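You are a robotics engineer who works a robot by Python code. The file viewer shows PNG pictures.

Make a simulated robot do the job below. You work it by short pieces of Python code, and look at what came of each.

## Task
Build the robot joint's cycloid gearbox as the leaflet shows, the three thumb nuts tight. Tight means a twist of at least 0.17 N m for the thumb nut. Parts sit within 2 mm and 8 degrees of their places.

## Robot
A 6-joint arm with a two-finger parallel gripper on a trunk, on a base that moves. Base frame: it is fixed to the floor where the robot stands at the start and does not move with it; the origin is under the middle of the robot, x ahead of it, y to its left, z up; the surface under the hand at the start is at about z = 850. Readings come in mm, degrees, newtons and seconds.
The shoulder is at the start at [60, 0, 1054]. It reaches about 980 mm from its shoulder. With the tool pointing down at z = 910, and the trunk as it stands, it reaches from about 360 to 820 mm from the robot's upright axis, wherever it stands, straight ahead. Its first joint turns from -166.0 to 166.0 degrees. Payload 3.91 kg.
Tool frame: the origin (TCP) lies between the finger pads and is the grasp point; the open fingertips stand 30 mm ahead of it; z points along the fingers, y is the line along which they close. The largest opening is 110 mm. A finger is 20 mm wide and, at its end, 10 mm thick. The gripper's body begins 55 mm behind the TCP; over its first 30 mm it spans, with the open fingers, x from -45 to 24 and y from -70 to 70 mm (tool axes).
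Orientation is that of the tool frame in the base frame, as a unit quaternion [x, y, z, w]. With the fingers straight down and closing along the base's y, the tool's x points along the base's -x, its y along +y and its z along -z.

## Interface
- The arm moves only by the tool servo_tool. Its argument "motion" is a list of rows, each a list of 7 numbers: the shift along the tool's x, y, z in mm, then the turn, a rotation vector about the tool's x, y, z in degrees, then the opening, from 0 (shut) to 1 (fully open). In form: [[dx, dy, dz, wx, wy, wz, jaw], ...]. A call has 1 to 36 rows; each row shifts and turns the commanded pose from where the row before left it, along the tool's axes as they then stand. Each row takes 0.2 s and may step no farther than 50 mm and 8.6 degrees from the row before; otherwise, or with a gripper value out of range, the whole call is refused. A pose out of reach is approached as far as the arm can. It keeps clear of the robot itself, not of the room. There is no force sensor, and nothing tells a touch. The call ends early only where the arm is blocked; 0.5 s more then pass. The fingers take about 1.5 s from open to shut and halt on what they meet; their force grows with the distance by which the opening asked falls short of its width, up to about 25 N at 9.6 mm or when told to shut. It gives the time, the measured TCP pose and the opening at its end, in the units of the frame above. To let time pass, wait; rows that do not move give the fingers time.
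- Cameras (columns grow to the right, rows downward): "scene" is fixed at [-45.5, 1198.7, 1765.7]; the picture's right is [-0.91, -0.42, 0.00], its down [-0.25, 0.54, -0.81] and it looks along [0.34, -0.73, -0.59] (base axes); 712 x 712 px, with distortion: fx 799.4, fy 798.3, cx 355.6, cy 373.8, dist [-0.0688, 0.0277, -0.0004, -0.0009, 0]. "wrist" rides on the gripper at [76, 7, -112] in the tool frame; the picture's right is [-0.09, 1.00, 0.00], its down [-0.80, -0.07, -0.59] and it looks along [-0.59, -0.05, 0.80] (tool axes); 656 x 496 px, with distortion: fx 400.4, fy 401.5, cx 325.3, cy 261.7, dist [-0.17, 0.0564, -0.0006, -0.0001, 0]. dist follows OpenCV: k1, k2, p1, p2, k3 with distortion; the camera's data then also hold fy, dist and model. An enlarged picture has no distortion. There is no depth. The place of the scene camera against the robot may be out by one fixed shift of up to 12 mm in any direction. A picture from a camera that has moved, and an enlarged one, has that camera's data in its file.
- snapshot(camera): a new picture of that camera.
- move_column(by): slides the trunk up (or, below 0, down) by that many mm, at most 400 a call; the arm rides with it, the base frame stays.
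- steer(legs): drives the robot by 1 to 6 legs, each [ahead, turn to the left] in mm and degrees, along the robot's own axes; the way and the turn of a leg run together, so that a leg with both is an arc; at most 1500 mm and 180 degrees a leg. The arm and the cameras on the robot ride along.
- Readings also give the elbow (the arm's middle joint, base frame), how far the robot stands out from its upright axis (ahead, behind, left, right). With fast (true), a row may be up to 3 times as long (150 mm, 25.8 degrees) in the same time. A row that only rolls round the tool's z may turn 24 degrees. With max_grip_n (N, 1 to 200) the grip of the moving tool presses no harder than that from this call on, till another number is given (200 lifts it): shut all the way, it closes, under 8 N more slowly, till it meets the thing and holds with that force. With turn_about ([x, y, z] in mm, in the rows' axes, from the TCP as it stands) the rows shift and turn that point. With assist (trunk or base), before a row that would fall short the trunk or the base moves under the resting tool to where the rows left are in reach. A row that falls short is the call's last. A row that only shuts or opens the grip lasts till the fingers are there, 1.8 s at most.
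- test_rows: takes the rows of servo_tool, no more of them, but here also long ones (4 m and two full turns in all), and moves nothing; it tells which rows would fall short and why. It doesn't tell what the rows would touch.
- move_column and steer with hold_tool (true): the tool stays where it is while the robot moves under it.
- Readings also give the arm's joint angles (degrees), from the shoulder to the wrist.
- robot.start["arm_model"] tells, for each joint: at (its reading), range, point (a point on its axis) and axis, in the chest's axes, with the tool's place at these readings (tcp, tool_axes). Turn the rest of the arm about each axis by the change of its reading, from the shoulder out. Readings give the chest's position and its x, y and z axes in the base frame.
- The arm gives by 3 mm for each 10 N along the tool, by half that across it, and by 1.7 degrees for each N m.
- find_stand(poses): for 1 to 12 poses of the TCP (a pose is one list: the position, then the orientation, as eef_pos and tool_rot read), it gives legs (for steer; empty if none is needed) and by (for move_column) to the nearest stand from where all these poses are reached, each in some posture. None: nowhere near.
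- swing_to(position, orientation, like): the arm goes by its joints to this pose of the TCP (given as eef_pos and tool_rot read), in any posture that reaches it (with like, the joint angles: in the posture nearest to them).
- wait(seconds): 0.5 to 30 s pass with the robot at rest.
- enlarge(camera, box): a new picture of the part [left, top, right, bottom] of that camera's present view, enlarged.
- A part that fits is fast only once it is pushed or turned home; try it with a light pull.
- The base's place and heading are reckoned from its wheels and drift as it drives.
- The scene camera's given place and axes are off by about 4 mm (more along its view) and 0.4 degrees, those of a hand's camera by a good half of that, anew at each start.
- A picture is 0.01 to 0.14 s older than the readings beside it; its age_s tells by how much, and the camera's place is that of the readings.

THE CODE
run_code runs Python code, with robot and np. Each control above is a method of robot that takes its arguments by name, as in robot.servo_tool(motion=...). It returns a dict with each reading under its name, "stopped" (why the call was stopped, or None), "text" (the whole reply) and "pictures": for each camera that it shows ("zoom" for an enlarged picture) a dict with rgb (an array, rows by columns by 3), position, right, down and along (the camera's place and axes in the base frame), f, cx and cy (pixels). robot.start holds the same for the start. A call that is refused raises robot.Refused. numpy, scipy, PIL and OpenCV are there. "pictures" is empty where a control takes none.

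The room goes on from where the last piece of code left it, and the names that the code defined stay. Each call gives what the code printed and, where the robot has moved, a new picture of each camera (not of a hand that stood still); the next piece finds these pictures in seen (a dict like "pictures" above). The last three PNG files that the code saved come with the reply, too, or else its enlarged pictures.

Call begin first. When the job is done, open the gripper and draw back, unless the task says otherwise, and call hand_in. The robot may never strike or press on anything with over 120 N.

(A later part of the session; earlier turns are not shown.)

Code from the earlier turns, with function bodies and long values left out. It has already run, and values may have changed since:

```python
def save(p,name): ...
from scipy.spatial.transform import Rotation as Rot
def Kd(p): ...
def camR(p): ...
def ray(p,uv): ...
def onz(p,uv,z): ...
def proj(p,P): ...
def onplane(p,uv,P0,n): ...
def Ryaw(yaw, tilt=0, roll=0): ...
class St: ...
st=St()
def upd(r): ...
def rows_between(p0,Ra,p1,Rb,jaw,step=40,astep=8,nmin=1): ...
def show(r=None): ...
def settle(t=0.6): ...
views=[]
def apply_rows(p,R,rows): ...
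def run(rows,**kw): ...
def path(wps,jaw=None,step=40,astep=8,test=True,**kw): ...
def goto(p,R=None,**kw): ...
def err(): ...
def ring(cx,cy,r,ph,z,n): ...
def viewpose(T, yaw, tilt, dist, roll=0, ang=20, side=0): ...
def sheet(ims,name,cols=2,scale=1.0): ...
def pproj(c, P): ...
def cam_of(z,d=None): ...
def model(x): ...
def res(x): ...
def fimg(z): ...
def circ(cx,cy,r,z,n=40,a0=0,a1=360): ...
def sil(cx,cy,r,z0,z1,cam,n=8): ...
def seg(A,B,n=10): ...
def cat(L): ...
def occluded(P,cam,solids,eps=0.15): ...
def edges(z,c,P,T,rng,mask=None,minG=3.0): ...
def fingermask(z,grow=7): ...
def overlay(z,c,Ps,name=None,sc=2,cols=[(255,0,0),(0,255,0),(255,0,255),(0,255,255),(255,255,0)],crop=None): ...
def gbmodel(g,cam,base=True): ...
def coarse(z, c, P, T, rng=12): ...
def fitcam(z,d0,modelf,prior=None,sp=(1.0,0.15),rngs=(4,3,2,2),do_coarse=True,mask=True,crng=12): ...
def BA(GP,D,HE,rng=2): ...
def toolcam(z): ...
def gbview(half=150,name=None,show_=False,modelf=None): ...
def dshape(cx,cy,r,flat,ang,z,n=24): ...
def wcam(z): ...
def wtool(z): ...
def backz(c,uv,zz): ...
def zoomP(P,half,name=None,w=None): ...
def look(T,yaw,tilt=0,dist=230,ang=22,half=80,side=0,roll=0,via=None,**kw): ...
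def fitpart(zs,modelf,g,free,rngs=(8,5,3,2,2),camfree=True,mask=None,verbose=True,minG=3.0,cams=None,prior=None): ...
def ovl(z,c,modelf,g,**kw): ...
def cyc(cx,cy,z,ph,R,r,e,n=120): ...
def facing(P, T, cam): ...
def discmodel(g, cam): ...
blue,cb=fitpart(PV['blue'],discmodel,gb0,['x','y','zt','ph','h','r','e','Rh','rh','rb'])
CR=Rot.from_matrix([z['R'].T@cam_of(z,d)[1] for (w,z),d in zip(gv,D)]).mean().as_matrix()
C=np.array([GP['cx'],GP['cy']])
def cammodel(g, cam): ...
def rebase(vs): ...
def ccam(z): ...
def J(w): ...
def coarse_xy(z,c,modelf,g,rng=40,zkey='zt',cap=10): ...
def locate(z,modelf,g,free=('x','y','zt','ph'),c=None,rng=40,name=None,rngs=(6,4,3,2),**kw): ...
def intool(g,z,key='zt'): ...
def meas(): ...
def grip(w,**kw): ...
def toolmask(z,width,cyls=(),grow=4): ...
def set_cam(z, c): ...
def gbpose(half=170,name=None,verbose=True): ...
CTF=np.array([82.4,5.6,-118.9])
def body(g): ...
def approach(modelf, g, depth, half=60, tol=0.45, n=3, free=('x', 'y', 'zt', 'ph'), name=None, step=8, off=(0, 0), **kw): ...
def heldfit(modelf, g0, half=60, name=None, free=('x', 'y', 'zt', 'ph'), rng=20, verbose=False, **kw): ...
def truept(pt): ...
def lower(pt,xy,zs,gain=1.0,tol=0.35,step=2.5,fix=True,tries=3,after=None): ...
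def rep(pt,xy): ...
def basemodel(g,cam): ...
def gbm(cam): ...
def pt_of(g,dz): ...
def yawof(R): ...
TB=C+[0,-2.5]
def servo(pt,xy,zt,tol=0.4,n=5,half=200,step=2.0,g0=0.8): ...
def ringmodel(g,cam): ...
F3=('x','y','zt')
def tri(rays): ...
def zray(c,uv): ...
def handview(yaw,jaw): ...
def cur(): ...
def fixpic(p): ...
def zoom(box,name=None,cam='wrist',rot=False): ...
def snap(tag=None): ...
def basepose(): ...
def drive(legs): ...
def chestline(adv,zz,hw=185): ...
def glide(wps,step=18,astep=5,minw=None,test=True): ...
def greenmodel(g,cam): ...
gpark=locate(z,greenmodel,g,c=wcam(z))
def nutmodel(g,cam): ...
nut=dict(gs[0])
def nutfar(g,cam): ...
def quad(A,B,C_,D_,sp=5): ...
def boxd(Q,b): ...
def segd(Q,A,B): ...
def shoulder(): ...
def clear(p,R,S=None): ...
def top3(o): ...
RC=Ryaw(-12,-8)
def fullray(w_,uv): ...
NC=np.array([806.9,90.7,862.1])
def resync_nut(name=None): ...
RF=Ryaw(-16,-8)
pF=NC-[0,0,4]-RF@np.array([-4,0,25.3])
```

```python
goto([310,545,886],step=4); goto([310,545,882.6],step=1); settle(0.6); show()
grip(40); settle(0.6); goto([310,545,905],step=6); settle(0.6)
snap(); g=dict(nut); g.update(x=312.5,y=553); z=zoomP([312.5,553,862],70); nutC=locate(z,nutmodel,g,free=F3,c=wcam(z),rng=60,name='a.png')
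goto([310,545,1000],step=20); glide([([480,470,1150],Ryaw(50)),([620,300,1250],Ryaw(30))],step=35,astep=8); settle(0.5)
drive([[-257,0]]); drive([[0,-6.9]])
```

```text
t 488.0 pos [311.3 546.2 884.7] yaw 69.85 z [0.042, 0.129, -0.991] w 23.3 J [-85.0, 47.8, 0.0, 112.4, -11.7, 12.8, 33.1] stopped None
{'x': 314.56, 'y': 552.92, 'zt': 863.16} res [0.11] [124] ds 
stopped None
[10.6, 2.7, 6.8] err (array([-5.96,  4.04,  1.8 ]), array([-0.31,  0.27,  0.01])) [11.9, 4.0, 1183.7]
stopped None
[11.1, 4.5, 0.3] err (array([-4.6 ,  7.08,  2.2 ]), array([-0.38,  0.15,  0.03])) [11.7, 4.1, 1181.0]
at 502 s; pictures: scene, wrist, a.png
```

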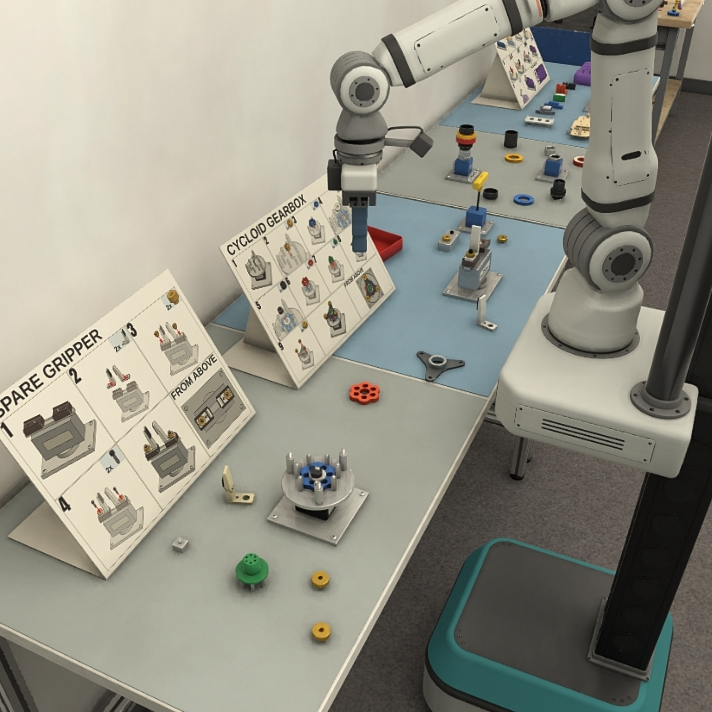

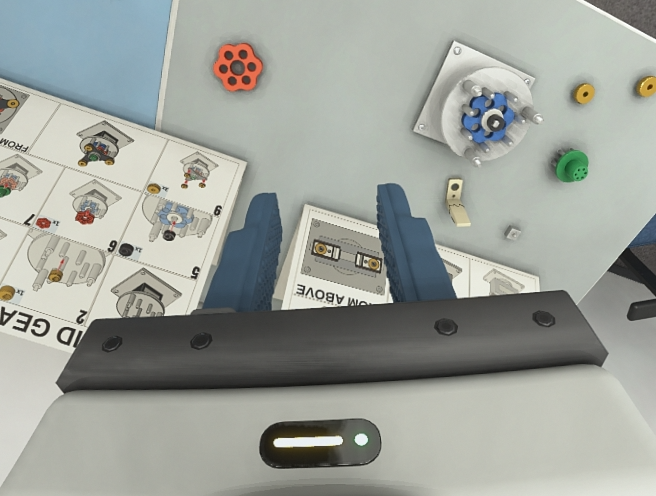

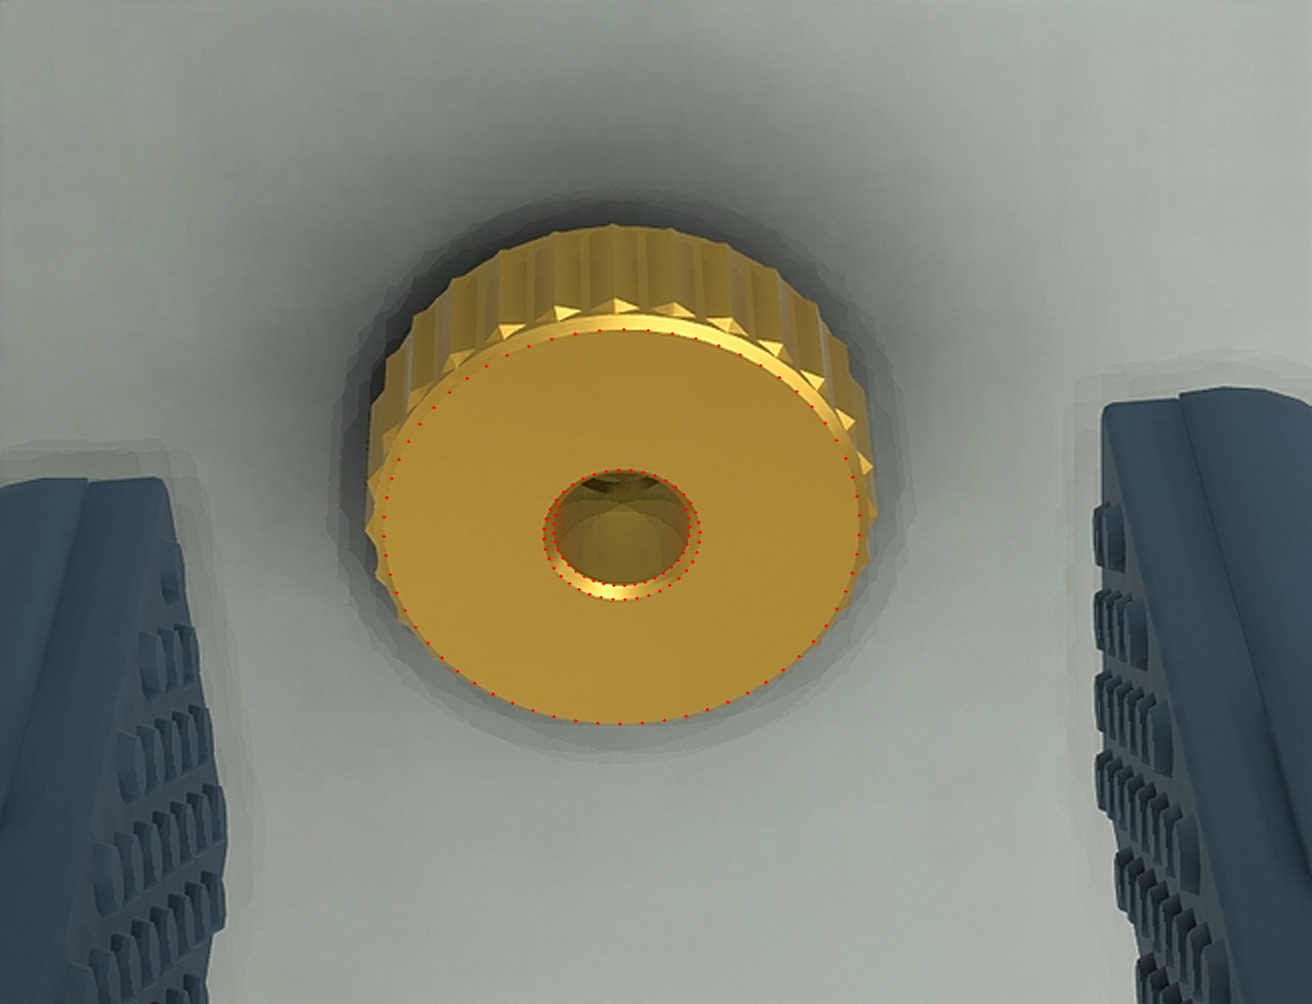

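```python
w=snap(); st.cp,st.cR=wtool(w); st.cyls=[]
st.stack=[(TB[0],TB[1],30,910,921),(C[0],C[1]+2.5,9,910,934.5)]
goto([384,423,1100],Ryaw(50),jaw=1.0,step=30); goto([384,423,1010],step=20); settle(0.8)
def gbpose(half=200,name=None,verbose=True,crng=8,sp=(1.5,0.12)):
    w=snap('gb'); z=zoomP([C[0],C[1],925],half)
    m=toolmask(z,st.r['width'],st.cyls); d0=set_cam(z,wcam(z))
    d,e,n=fitcam(z,d0,gbm,mask=m,sp=sp,crng=crng)
    w['rd']=wtool(w); w['d']=d; z['d']=d; c=cam_of(z,d); R=c[1]@CR.T; p=c[0]-R@CTF; w['tp'],w['tR']=p,R
    if verbose or e>0.32: print('pnp res %.2f n %d'%(e,n),'tool',p,'tool-cmd',p-st.cp,'rot-cmd',np.degrees(Rot.from_matrix(R@st.cR.T).as_rotvec()))
    if name:
        P,T,sol=gbm(c[0]); P=P[~occluded(P,c[0],sol)]; uv=pproj(c,P); H,W=m.shape
        ok=~m[np.clip(uv[:,1].astype(int),0,H-1),np.clip(uv[:,0].astype(int),0,W-1)]
        overlay(z,c,P[ok],name)
    st.tp,st.tR=p,R
    return z,c
def roll(deg,dz=0,per=20,jaw=None,**kw):
    # turn about the tool's z (positive = clockwise seen from above)
    if jaw is not None: st.jaw=jaw
    n=int(np.ceil(abs(deg)/per)); return run([[0,0,dz/n,0,0,deg/n,st.jaw]]*n,**kw)
gbpose(crng=24,sp=(4,0.3),name='a.png'); print(views[-1]['rd'][0],st.r['joint angles'])
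```

```text
pnp res 0.20 n 467 tool [ 382.48  419.51 1010.27] tool-cmd [-1.52 -3.49  0.27] rot-cmd [-0.07  0.09  0.27]
[ 380.72  420.62 1010.15] [-53.1, 35.5, 0.0, 106.9, 0.0, 37.7, 3.2]
at 508 s; pictures: scene, wrist, a.png
```

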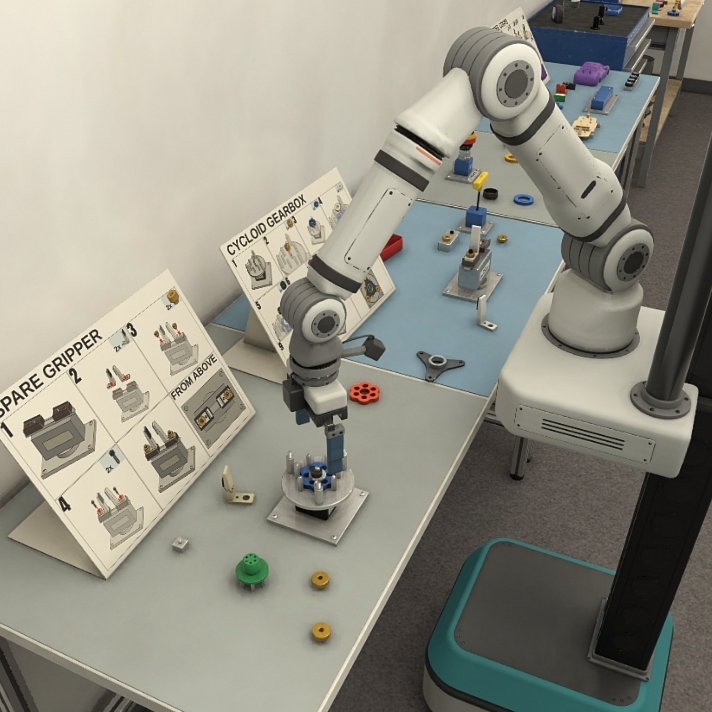

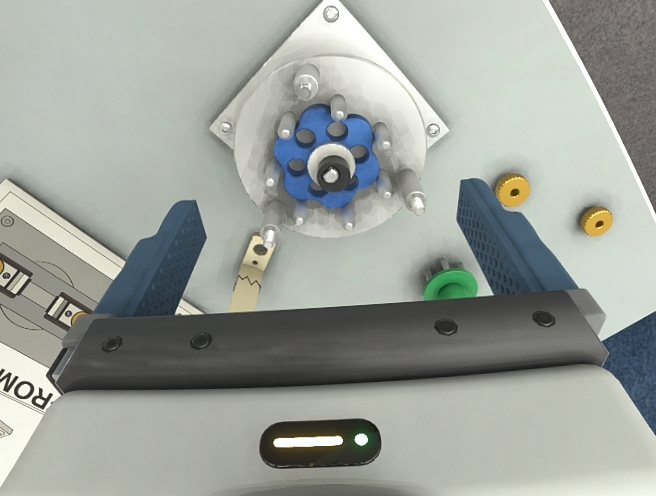

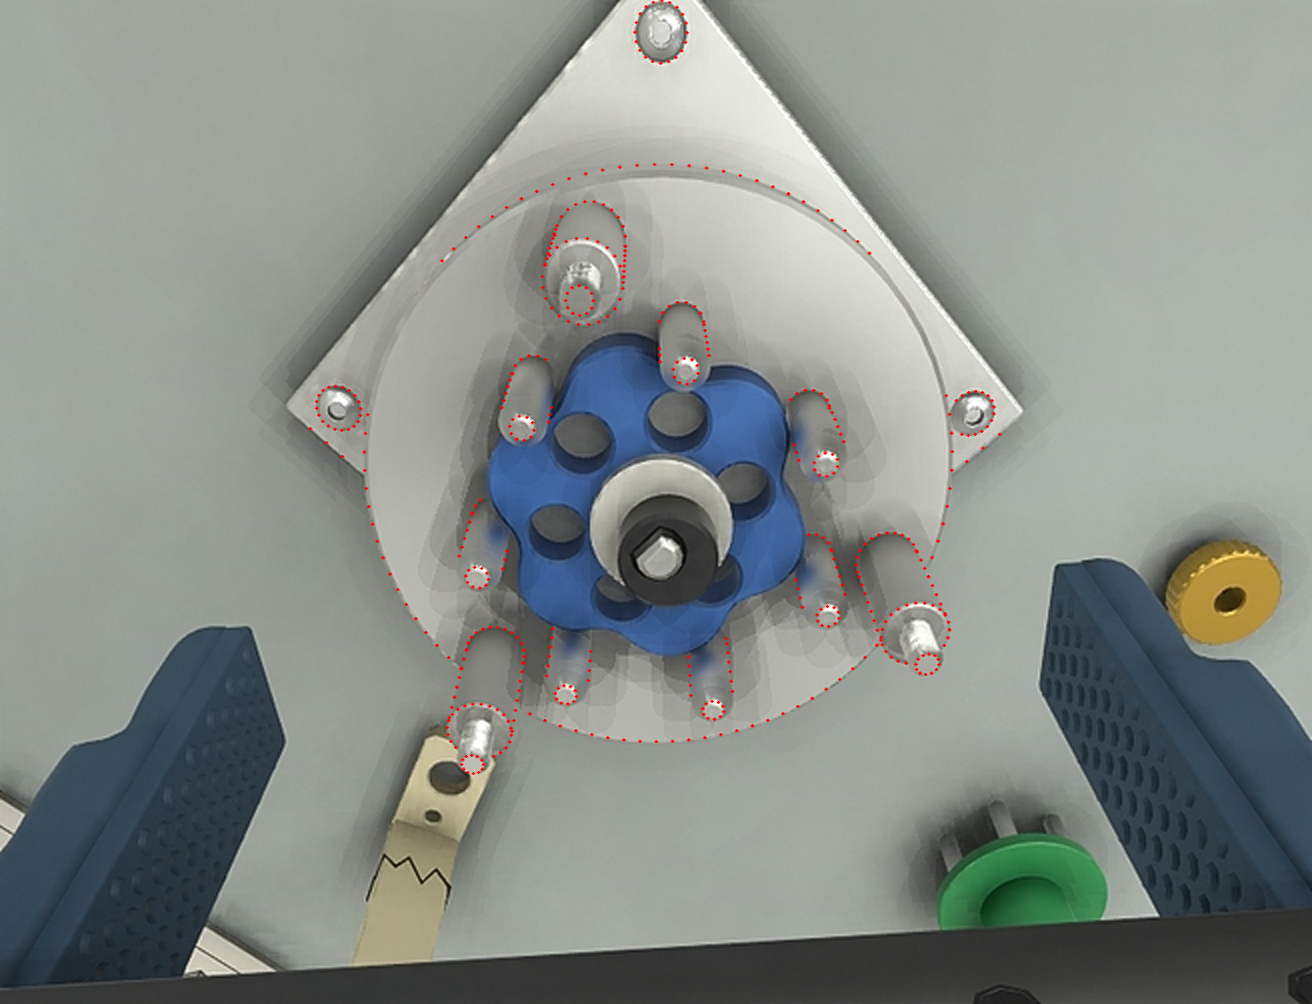

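```python
RV=[]
roll(-160)
for k in range(9):
    if k: roll(40)
    settle(0.8); gbpose(crng=16,sp=(3,0.2),verbose=False); v=views[-1]; RV.append(v)
    print(round(yawof(st.cR)),st.r['joint angles'],'tool',st.tp,'rot-cmd',np.degrees(Rot.from_matrix(st.tR@st.cR.T).as_rotvec()),'true-read',st.tp-v['rd'][0])
roll(-160); settle(0.5)
# fixed point in the tool frame at the depth of the fingertips
A=np.vstack([np.c_[v['tR'][:2,:2],-np.eye(2)] for v in RV]); b_=np.concatenate([-(v['tp']+v['tR']@[0,0,26])[:2] for v in RV])
x,*_=np.linalg.lstsq(A,b_,rcond=None); print('axis in tool',x[:2],'resid',(A@x-b_).reshape(-1,2).T)
print('read rot',np.mean([np.degrees(Rot.from_matrix(v['tR']@v['rd'][1].T).as_rotvec()) for v in RV],0),'shift',np.mean([v['tp']-v['rd'][0] for v in RV],0))
```

```text
-150 [-52.9, 35.9, 0.0, 106.4, 0.1, 37.8, -156.7] tool [ 385.65  420.79 1009.58] rot-cmd [-0.06  0.09 -0.05] true-read [ 2.12 -0.15  0.75]
170 [-52.9, 35.7, 0.0, 106.6, 0.2, 37.7, -117.1] tool [ 385.25  420.04 1009.97] rot-cmd [0.11 0.1  0.24] true-read [ 1.88 -0.45 -0.16]
130 [-52.9, 35.7, 0.0, 106.7, 0.1, 37.4, -76.8] tool [ 384.88  420.14 1009.2 ] rot-cmd [0.15 0.08 0.09] true-read [ 3.06 -0.58  0.54]
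90 [-53.0, 35.7, 0.0, 106.7, -0.1, 37.4, -36.6] tool [ 384.65  420.27 1009.51] rot-cmd [ 0.12 -0.1   0.1 ] true-read [ 1.8  -0.87  1.03]
50 [-53.0, 35.7, 0.0, 106.6, -0.3, 37.6, 3.4] tool [ 384.72  420.6  1010.37] rot-cmd [-0.02 -0.19  0.34] true-read [ 1.81 -1.27  0.43]
10 [-52.9, 35.8, 0.0, 106.6, 0.0, 37.6, 43.2] tool [ 385.54  420.23 1009.37] rot-cmd [ 0.04 -0.03  0.03] true-read [ 2.18 -1.71  0.77]
-30 [-53.0, 35.8, 0.0, 106.5, -0.1, 37.8, 83.3] tool [ 384.73  421.23 1009.73] rot-cmd [-0.07 -0.02  0.15] true-read [ 1.47 -1.92 -0.  ]
-70 [-52.9, 35.9, 0.0, 106.4, 0.0, 37.8, 123.3] tool [ 385.5   420.82 1009.19] rot-cmd [-0.09  0.12 -0.02] true-read [ 1.47 -0.79 -0.19]
-110 [-52.9, 35.9, 0.0, 106.6, 0.2, 37.7, 162.9] tool [ 384.87  420.45 1008.65] rot-cmd [-0.01  0.19  0.28] true-read [ 0.96 -0.65  0.29]
axis in tool [-0.15 -0.19] resid [[ 0.31  0.02 -0.18 -0.18 -0.03  0.66 -0.3   0.24 -0.53]
 [ 0.33 -0.21 -0.07 -0.05  0.07 -0.43  0.44  0.06 -0.15]]
read rot [0.   0.01 0.15] shift [ 1.86 -0.93  0.38]
at 527 s; pictures: scene, wrist, 1128_zoom.png, 1132_zoom.png, 1136_zoom.png
```

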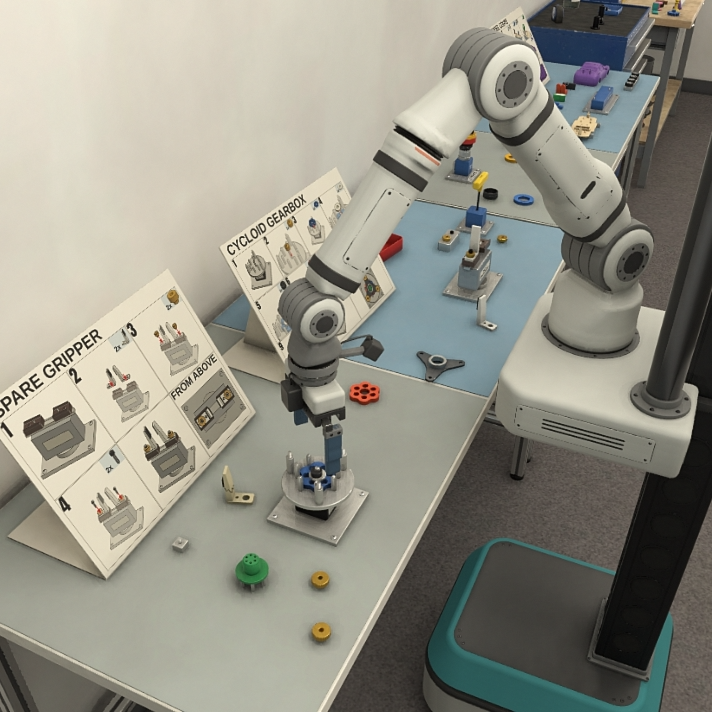

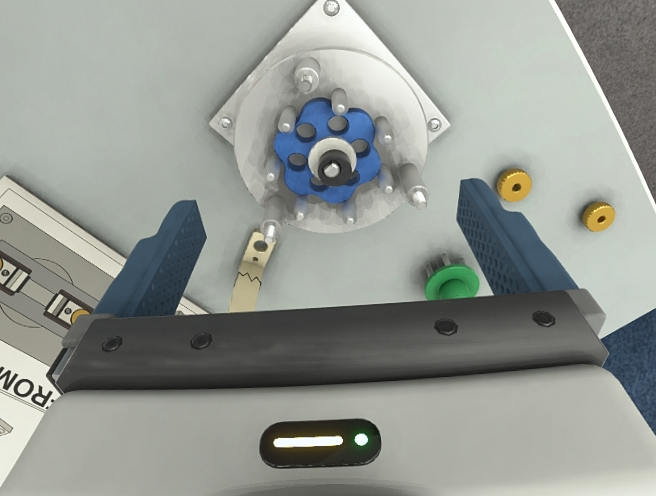

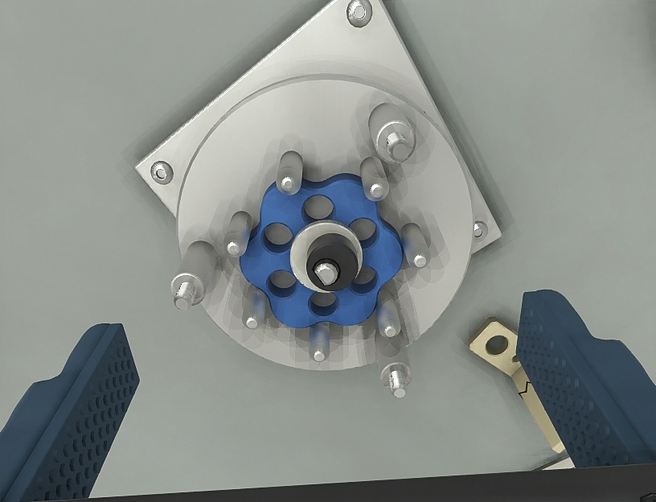

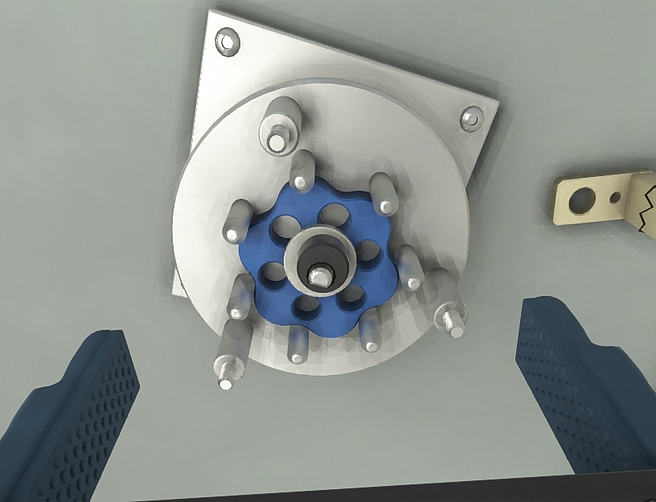

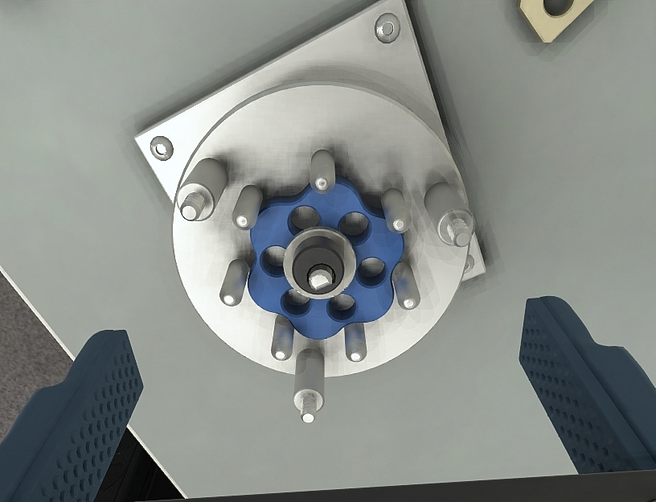

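```python
M=Rot.from_euler('z',0.15,degrees=True).as_matrix(); q=np.array([383,421,1009.]); st.dM=M; st.dt=q-M@q+[1.86,-0.93,0.2]
st.cp=np.array([385.1,420.5,1009.5]); st.cR=Rot.from_rotvec(np.radians([0.02,0.03,0.13])).as_matrix()@st.cR
red=dict(blue); red.update(x=439.5,y=127.4,zt=857.8,ph=21.0,hoff=30)
glide([([420,280,1010],Ryaw(51)),([439.5,127.4,940],Ryaw(51))],step=30); goto([439.5,127.4,903],step=12,jaw=J(72)); settle(0.8); print(err())
snap(); z=zoomP(body(red),130); g=locate(z,discmodel,red,rng=24)
goto(st.cp,Ryaw(g['ph']+30))
g,z=approach(discmodel,g,25.8,half=130,n=3,tol=0.6,step=5)
grip(0); settle(0.6); g['pose']=(st.cp.copy(),st.cR.copy()); g=heldfit(discmodel,g,half=130)
goto(st.cp+[0,0,15],step=4); settle(1.5); g=heldfit(discmodel,g,half=130,name='a.png')
```

```text
(array([0.12, 0.61, 1.6 ]), array([ 0.05, -0.1 ,  0.08]))
{'x': 438.74, 'y': 127.43, 'zt': 856.7, 'ph': 20.92} res [0.09] [305] ds 
{'x': 439.35, 'y': 128.09, 'zt': 857.13, 'ph': 20.85} res [0.1] [305] ds 
 off by [-0.9  -0.06 -0.43]
{'x': 438.88, 'y': 128.28, 'zt': 857.82, 'ph': 20.84} res [0.1] [305] ds 
 off by [ 0.15  0.49 -0.69]
held: in tool [ 0.31 -0.12 25.39] moved [ 0.16 -0.6   0.28] turned 0.01 w 54.1
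held: in tool [ 0.29 -0.13 25.43] moved [-0.02 -0.01  0.04] turned -0.00 w 54.1
at 540 s; pictures: scene, wrist, a.png
```

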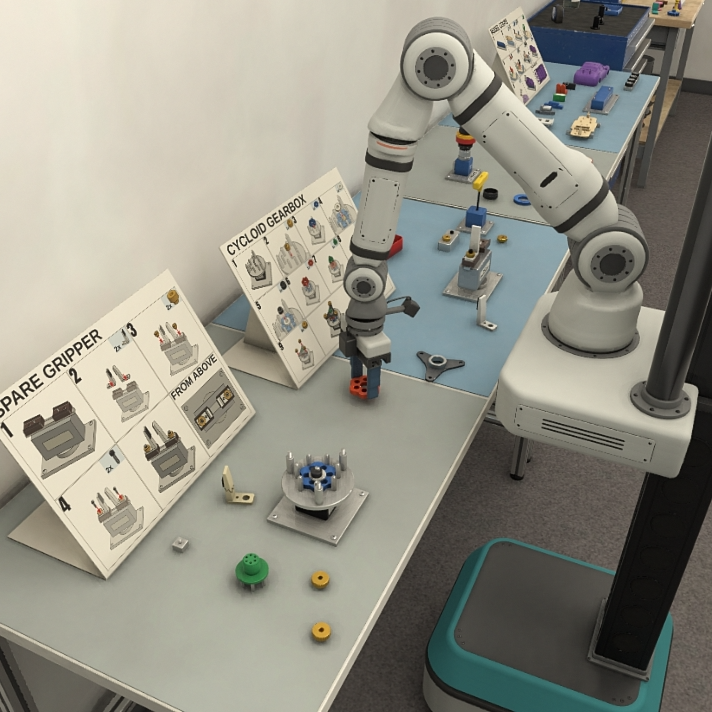

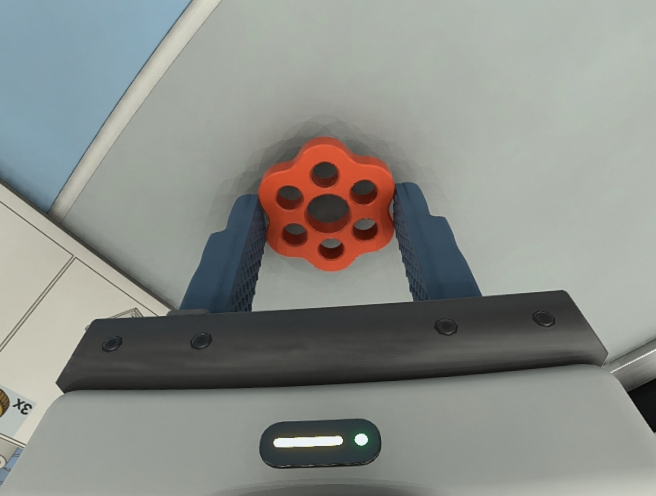

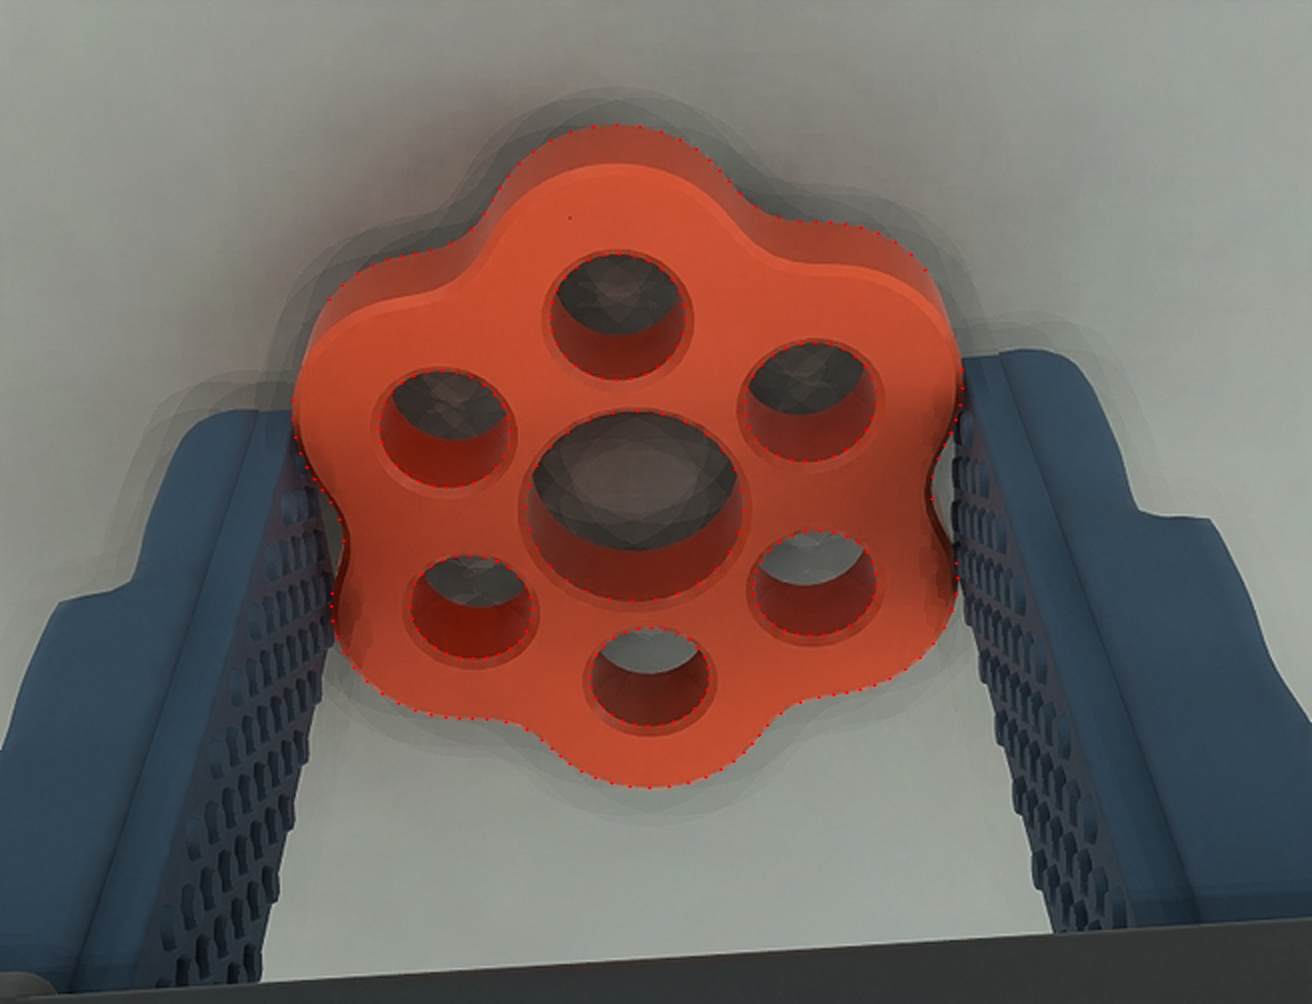

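```python
yp=yawof(st.cR)+(60.0-g['ph']); print(yp); TR=C+[0.05,2.5]
pt=pt_of(g,9.9); Rp=Ryaw(yp); tgt=np.array([TR[0],TR[1],0])-Rp@pt
glide([([425,200,940],Ryaw(60)),([400,320,1005],Ryaw(80)),([tgt[0],tgt[1],1005],Rp)],step=14,minw=50)
goto([tgt[0],tgt[1],989],step=5); settle(0.8); g=heldfit(discmodel,g,half=130); pt=pt_of(g,9.9)
st.cyls=[(0.3,0,30.5,24,36)]
gbpose(crng=12); rep(pt,TR)
servo(pt,TR,951,n=2,step=2); servo(pt,TR,942,step=2); ok=servo(pt,TR,939,tol=0.45); print(ok,'phase',g['ph']+np.degrees(Rot.from_matrix(st.tR@st.cR.T).as_rotvec()[2]))
z,c=gbpose(name='a.png')
```

```text
90.0779520458571
held: in tool [ 0.32 -0.13 25.4 ] moved [ 0.03  0.   -0.03] turned -0.01 w 54.1
pnp res 0.20 n 288 tool [385.35 425.24 990.5 ] tool-cmd [ 1.45 -0.77  1.5 ] rot-cmd [-0.12  0.12 -0.09]
at [  1.38  -0.87 955.2 ] tool-cmd [ 1.45 -0.77  1.5 ] [-53.2, 38.2, 0.0, 105.8, -0.1, 36.1, -36.2]
at [ -0.75  -0.58 951.27] tool-cmd [ 0.41 -1.16  1.77] [-53.5, 38.6, 0.0, 106.0, -0.1, 35.5, -36.0]
at [ -0.95   0.46 950.69] tool-cmd [-0.2  -0.45  1.38] [-53.5, 38.7, 0.0, 105.9, -0.1, 35.6, -35.9]
at [  0.45   0.64 941.12] tool-cmd [0.45 0.11 0.5 ] [-53.4, 39.8, 0.0, 105.7, -0.1, 34.6, -36.0]
at [  0.11  -0.52 942.67] tool-cmd [ 0.34 -0.7   1.43] [-53.4, 39.5, 0.0, 105.9, -0.1, 34.7, -36.1]
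at [  0.17  -0.44 942.29] tool-cmd [ 0.46 -0.9   1.52] [-53.4, 39.6, 0.0, 105.9, -0.1, 34.6, -36.1]
at [ -0.14   0.53 941.96] tool-cmd [ 0.26 -0.17  1.4 ] [-53.5, 39.7, 0.0, 105.8, -0.1, 34.7, -36.0]
at [ -0.04   0.61 941.61] tool-cmd [0.27 0.2  1.02] [-53.5, 39.7, 0.0, 105.8, -0.1, 34.6, -36.0]
at [  0.48  -0.27 939.65] tool-cmd [ 0.77 -0.19  1.68] [-53.4, 39.9, 0.0, 105.8, -0.1, 34.4, -36.1]
at [  0.78  -0.08 938.81] tool-cmd [ 1.33 -0.16  1.29] [-53.4, 40.0, 0.0, 105.8, -0.1, 34.3, -36.1]
at [ -0.04  -0.44 938.55] tool-cmd [ 0.96 -0.55  0.9 ] [-53.4, 40.0, 0.0, 105.9, -0.1, 34.2, -36.0]
True phase 59.90569072998528
pnp res 0.19 n 255 tool [383.96 425.68 973.88] tool-cmd [ 0.97 -0.56  0.93] rot-cmd [-0.13  0.14 -0.08]
at 560 s; pictures: scene, wrist, a.png
```

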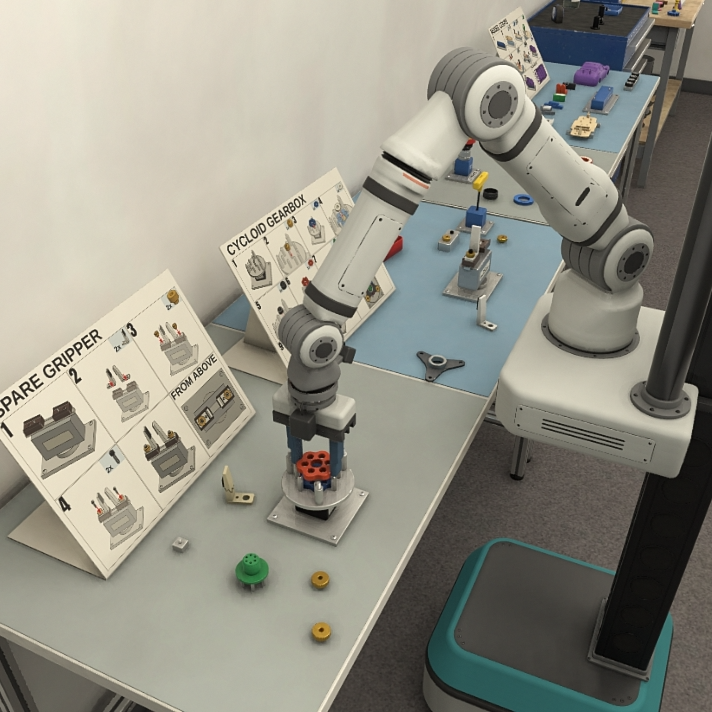

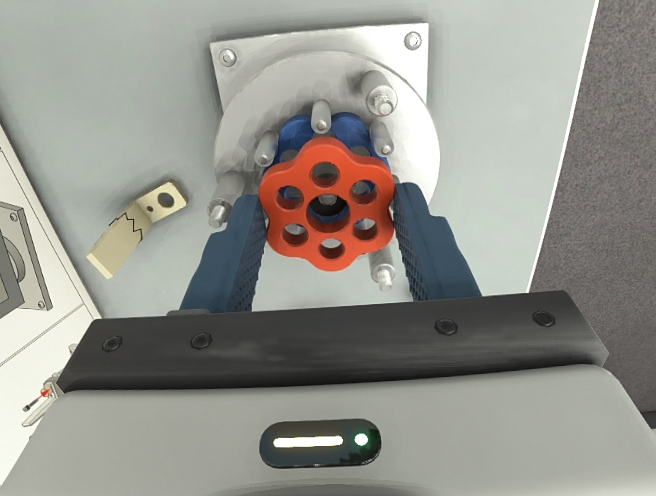

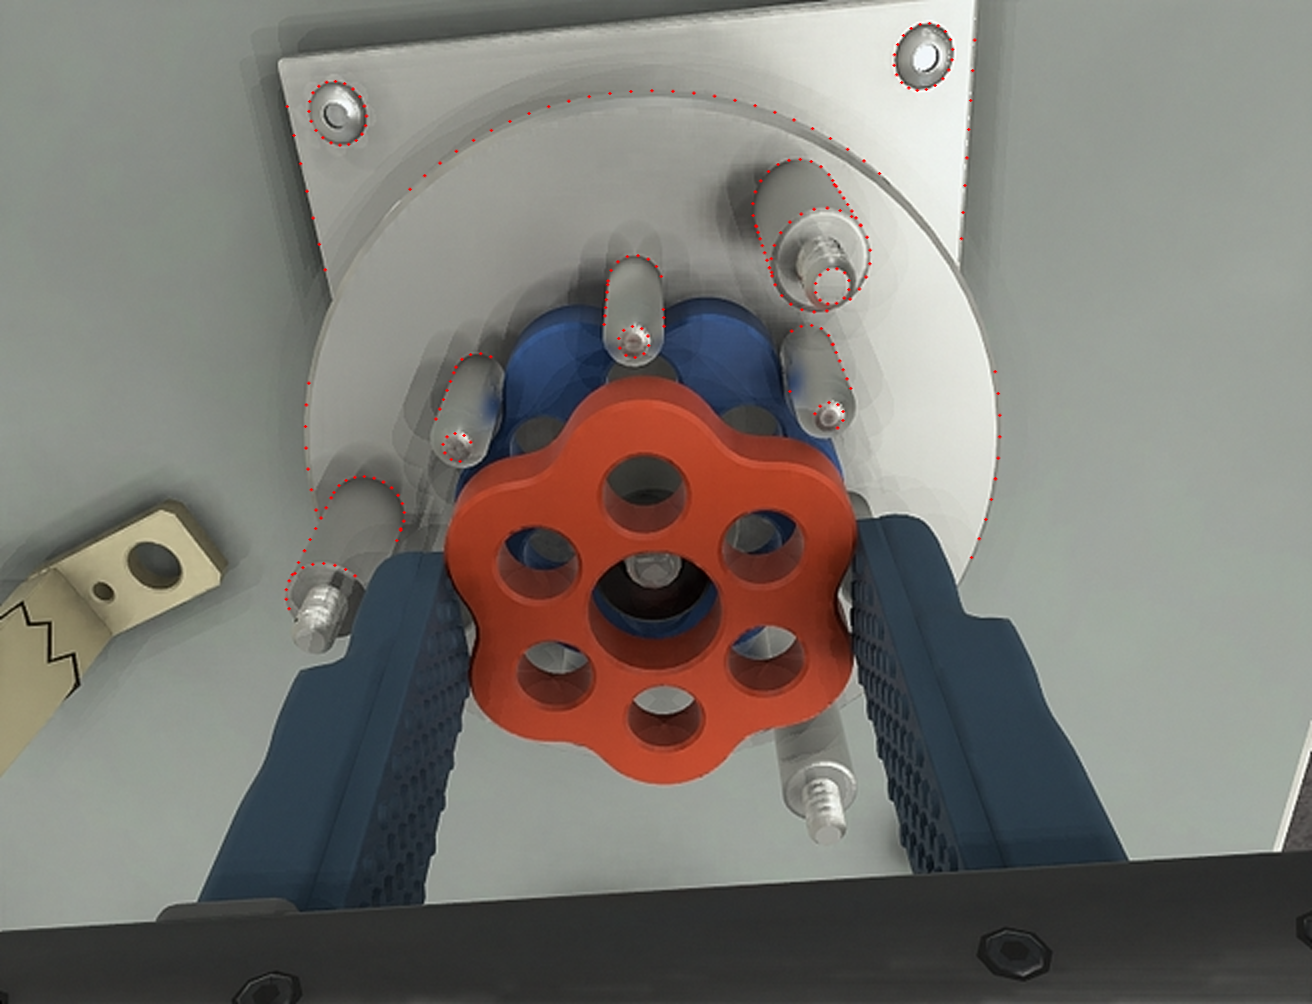

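```python
for dz in (2,1.7):
    goto(st.cp+[-0.1,0.1,-dz],step=1); settle(0.5); z,c=gbpose(verbose=False); rep(pt,TR)
g=heldfit(discmodel,g,half=130,name='a.png')
```

```text
at [ -0.73  -0.64 936.87] tool-cmd [ 0.35 -0.85  1.22] [-53.4, 40.1, 0.0, 106.0, -0.1, 34.0, -36.0]
at [ -0.63  -0.57 935.62] tool-cmd [ 0.55 -0.9   1.67] [-53.4, 40.3, 0.0, 106.0, -0.1, 33.8, -36.0]
held: in tool [ 0.31 -0.11 25.41] moved [-0.01  0.01  0.01] turned 0.02 w 54.1
at 562 s; pictures: scene, wrist, a.png
```

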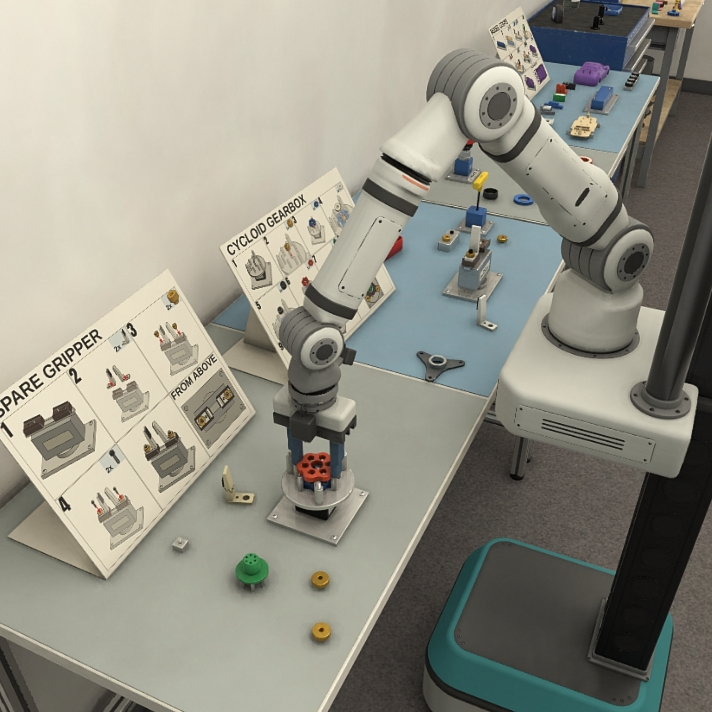

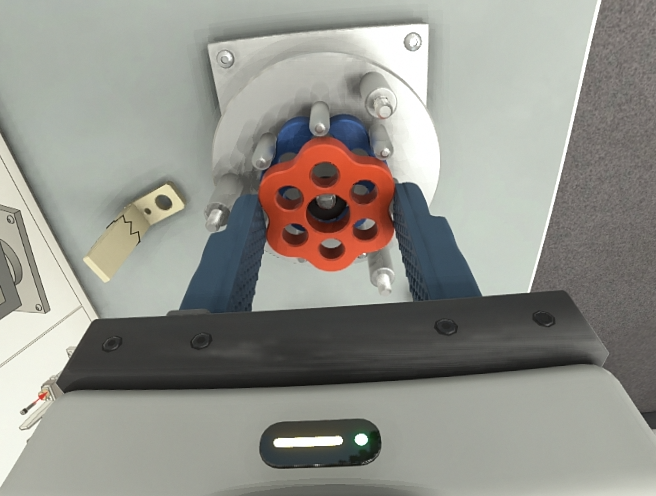

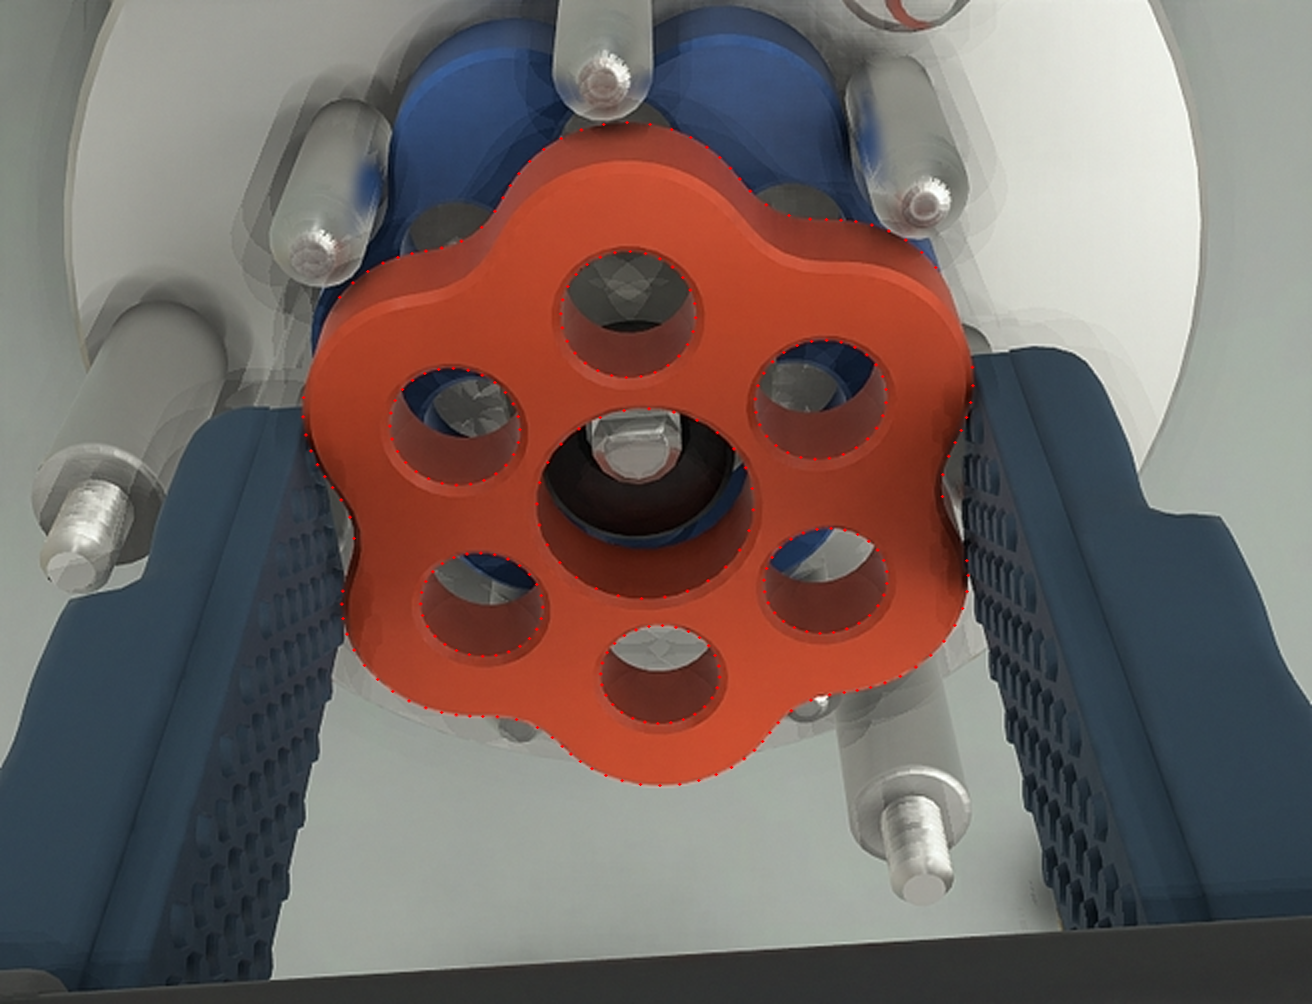

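```python
for k in range(4):
    e=TR-truept(pt)[:2]
    if np.hypot(*e)<0.35: break
    goto(st.cp+[e[0]*0.65,e[1]*0.65,-0.15],step=1); settle(0.6); gbpose(verbose=False); rep(pt,TR)
if np.hypot(*(TR-truept(pt)[:2]))<0.55:
    grip(58.5); settle(1.0); st.cyls=[]
    goto(st.cp+[0,0,22],step=5); grip(90); settle(0.6)
    st.stack=[(TB[0],TB[1],30,910,921),(TR[0],TR[1],30,924,935)]
    z,c=gbpose()
    g=dict(red); g.update(x=TR[0],y=TR[1],zt=934.5,ph=0)
    z=zoomP([C[0],C[1],930],125); gr=locate(z,discmodel,g,c=wcam(z),rng=0,name='a.png'); print(gr['x']-TR[0],gr['y']-TR[1])
```

```text
at [ -0.64  -0.58 935.65] tool-cmd [ 0.14 -1.27  1.85] [-53.4, 40.3, 0.0, 106.0, -0.1, 33.8, -36.0]
at [  0.38  -0.05 935.3 ] tool-cmd [ 0.74 -1.11  1.65] [-53.4, 40.4, 0.0, 105.8, -0.1, 33.9, -36.1]
at [ -0.1    0.81 935.1 ] tool-cmd [ 0.52 -0.28  1.6 ] [-53.5, 40.5, 0.0, 105.7, -0.1, 34.0, -36.0]
at [  0.45  -0.01 934.9 ] tool-cmd [ 1.   -0.58  1.55] [-53.4, 40.5, 0.0, 105.8, -0.1, 33.9, -36.1]
pnp res 0.20 n 391 tool [383.45 425.97 991.9 ] tool-cmd [ 0.02 -0.72  1.25] rot-cmd [-0.16  0.14 -0.11]
{'x': 384.05, 'y': 425.88, 'zt': 934.65, 'ph': 0.56} res [0.11] [302] ds 
0.02422416539053529 0.15445940380305956
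at 571 s; pictures: scene, wrist, a.png
```

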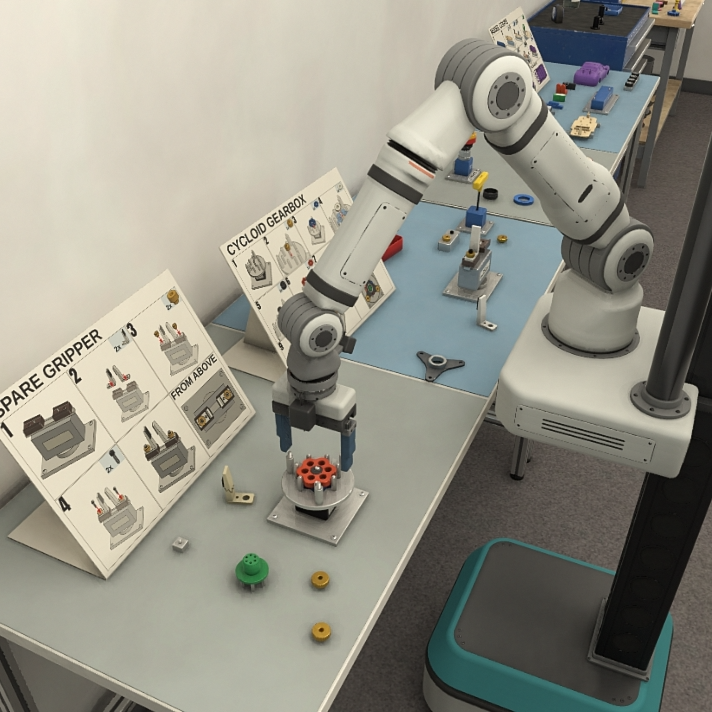

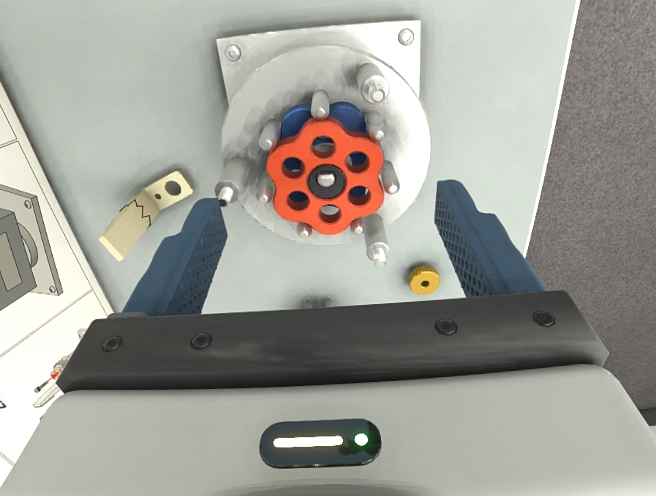

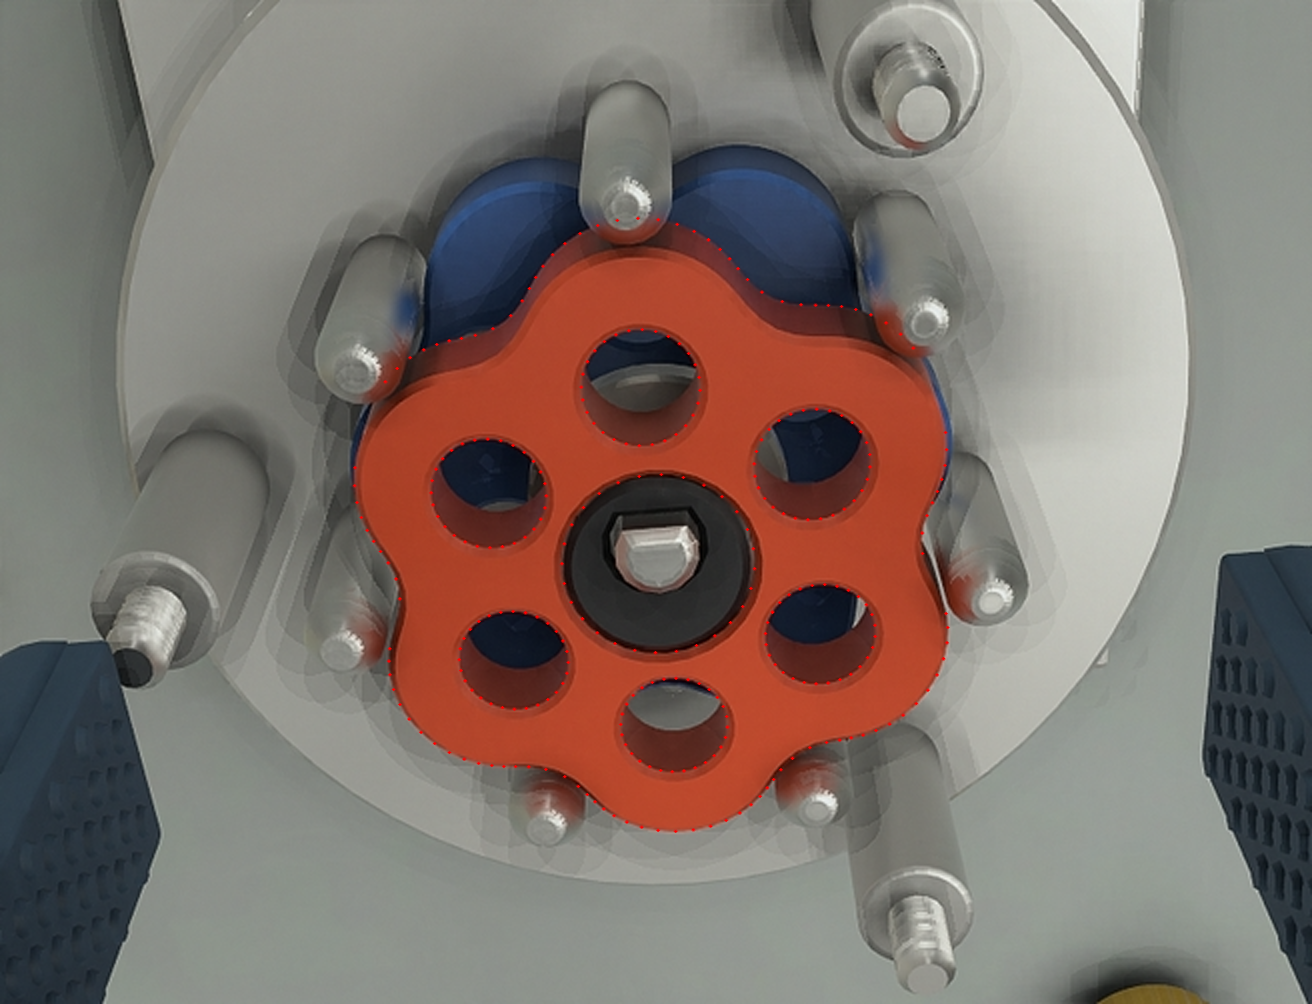

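```python
goto([384,424,1020],step=15,jaw=J(44))
glide([([400,560,1010],Ryaw(65)),([402.5,590,970],Ryaw(60))],step=25); goto([402.5,590,940],step=12); settle(0.8)
snap(); z=zoomP(body(gpark)-[0,0,12],100); g=locate(z,greenmodel,gpark)
g,z=approach(greenmodel,g,12.5,half=110,tol=0.5,step=6,n=3)
grip(0); settle(0.8); g['pose']=(st.cp.copy(),st.cR.copy()); g=heldfit(greenmodel,g,half=110)
goto(st.cp+[0,0,15],step=4); settle(0.8); g=heldfit(greenmodel,g,half=110); assert st.r['width']>20
TG=np.array([384.15,423.4]); yp=yawof(st.cR)+(89.6-g['ph']); print(yp)
pt=pt_of(g,49); Rp=Ryaw(yp); tgt=np.array([TG[0],TG[1],0])-Rp@pt
glide([([402,585,1030],Ryaw(55))],step=14,minw=20); glide([([tgt[0],tgt[1],1030],Rp)],step=14,minw=20)
goto([tgt[0],tgt[1],1005],step=5); settle(0.8); g=heldfit(greenmodel,g,half=130,name='b.png'); pt=pt_of(g,49)
st.cyls=[(pt[0],pt[1],24,33,40),(pt[0],pt[1],20.5,39,62),(pt[0],pt[1],12.5,11,35)]
gbpose(crng=12,name='a.png'); rep(pt,TG)
```

```text
{'x': 402.72, 'y': 591.73, 'zt': 897.35, 'ph': 119.49} res [0.19] [233] ds 
{'x': 401.82, 'y': 591.47, 'zt': 897.55, 'ph': 119.51} res [0.19] [224] ds 
 off by [ 0.68  0.64 -0.2 ]
{'x': 402.2, 'y': 590.62, 'zt': 896.99, 'ph': 119.44} res [0.18] [229] ds 
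 off by [ 0.54 -0.75  0.56]
{'x': 401.87, 'y': 590.99, 'zt': 896.94, 'ph': 119.48} res [0.18] [230] ds 
 off by [-0.16  0.47  0.05]
held: in tool [-0.42 -0.14 12.75] moved [-0.26 -0.61  0.2 ] turned 0.05 w 23.0
held: in tool [-0.42 -0.14 12.73] moved [-0.01 -0.   -0.01] turned -0.02 w 23.0
30.086631383567244
held: in tool [-0.4  -0.15 12.77] moved [ 0.02 -0.01  0.03] turned 0.01 w 23.0
pnp res 0.17 n 335 tool [ 384.38  423.72 1005.82] tool-cmd [0.67 0.41 0.82] rot-cmd [-0.18  0.09 -0.02]
at [  0.56   0.2  944.05] tool-cmd [0.67 0.41 0.82] [-53.2, 36.5, 0.0, 106.0, -0.1, 37.8, 23.7]
at 594 s; pictures: scene, wrist, b.png, a.png
```

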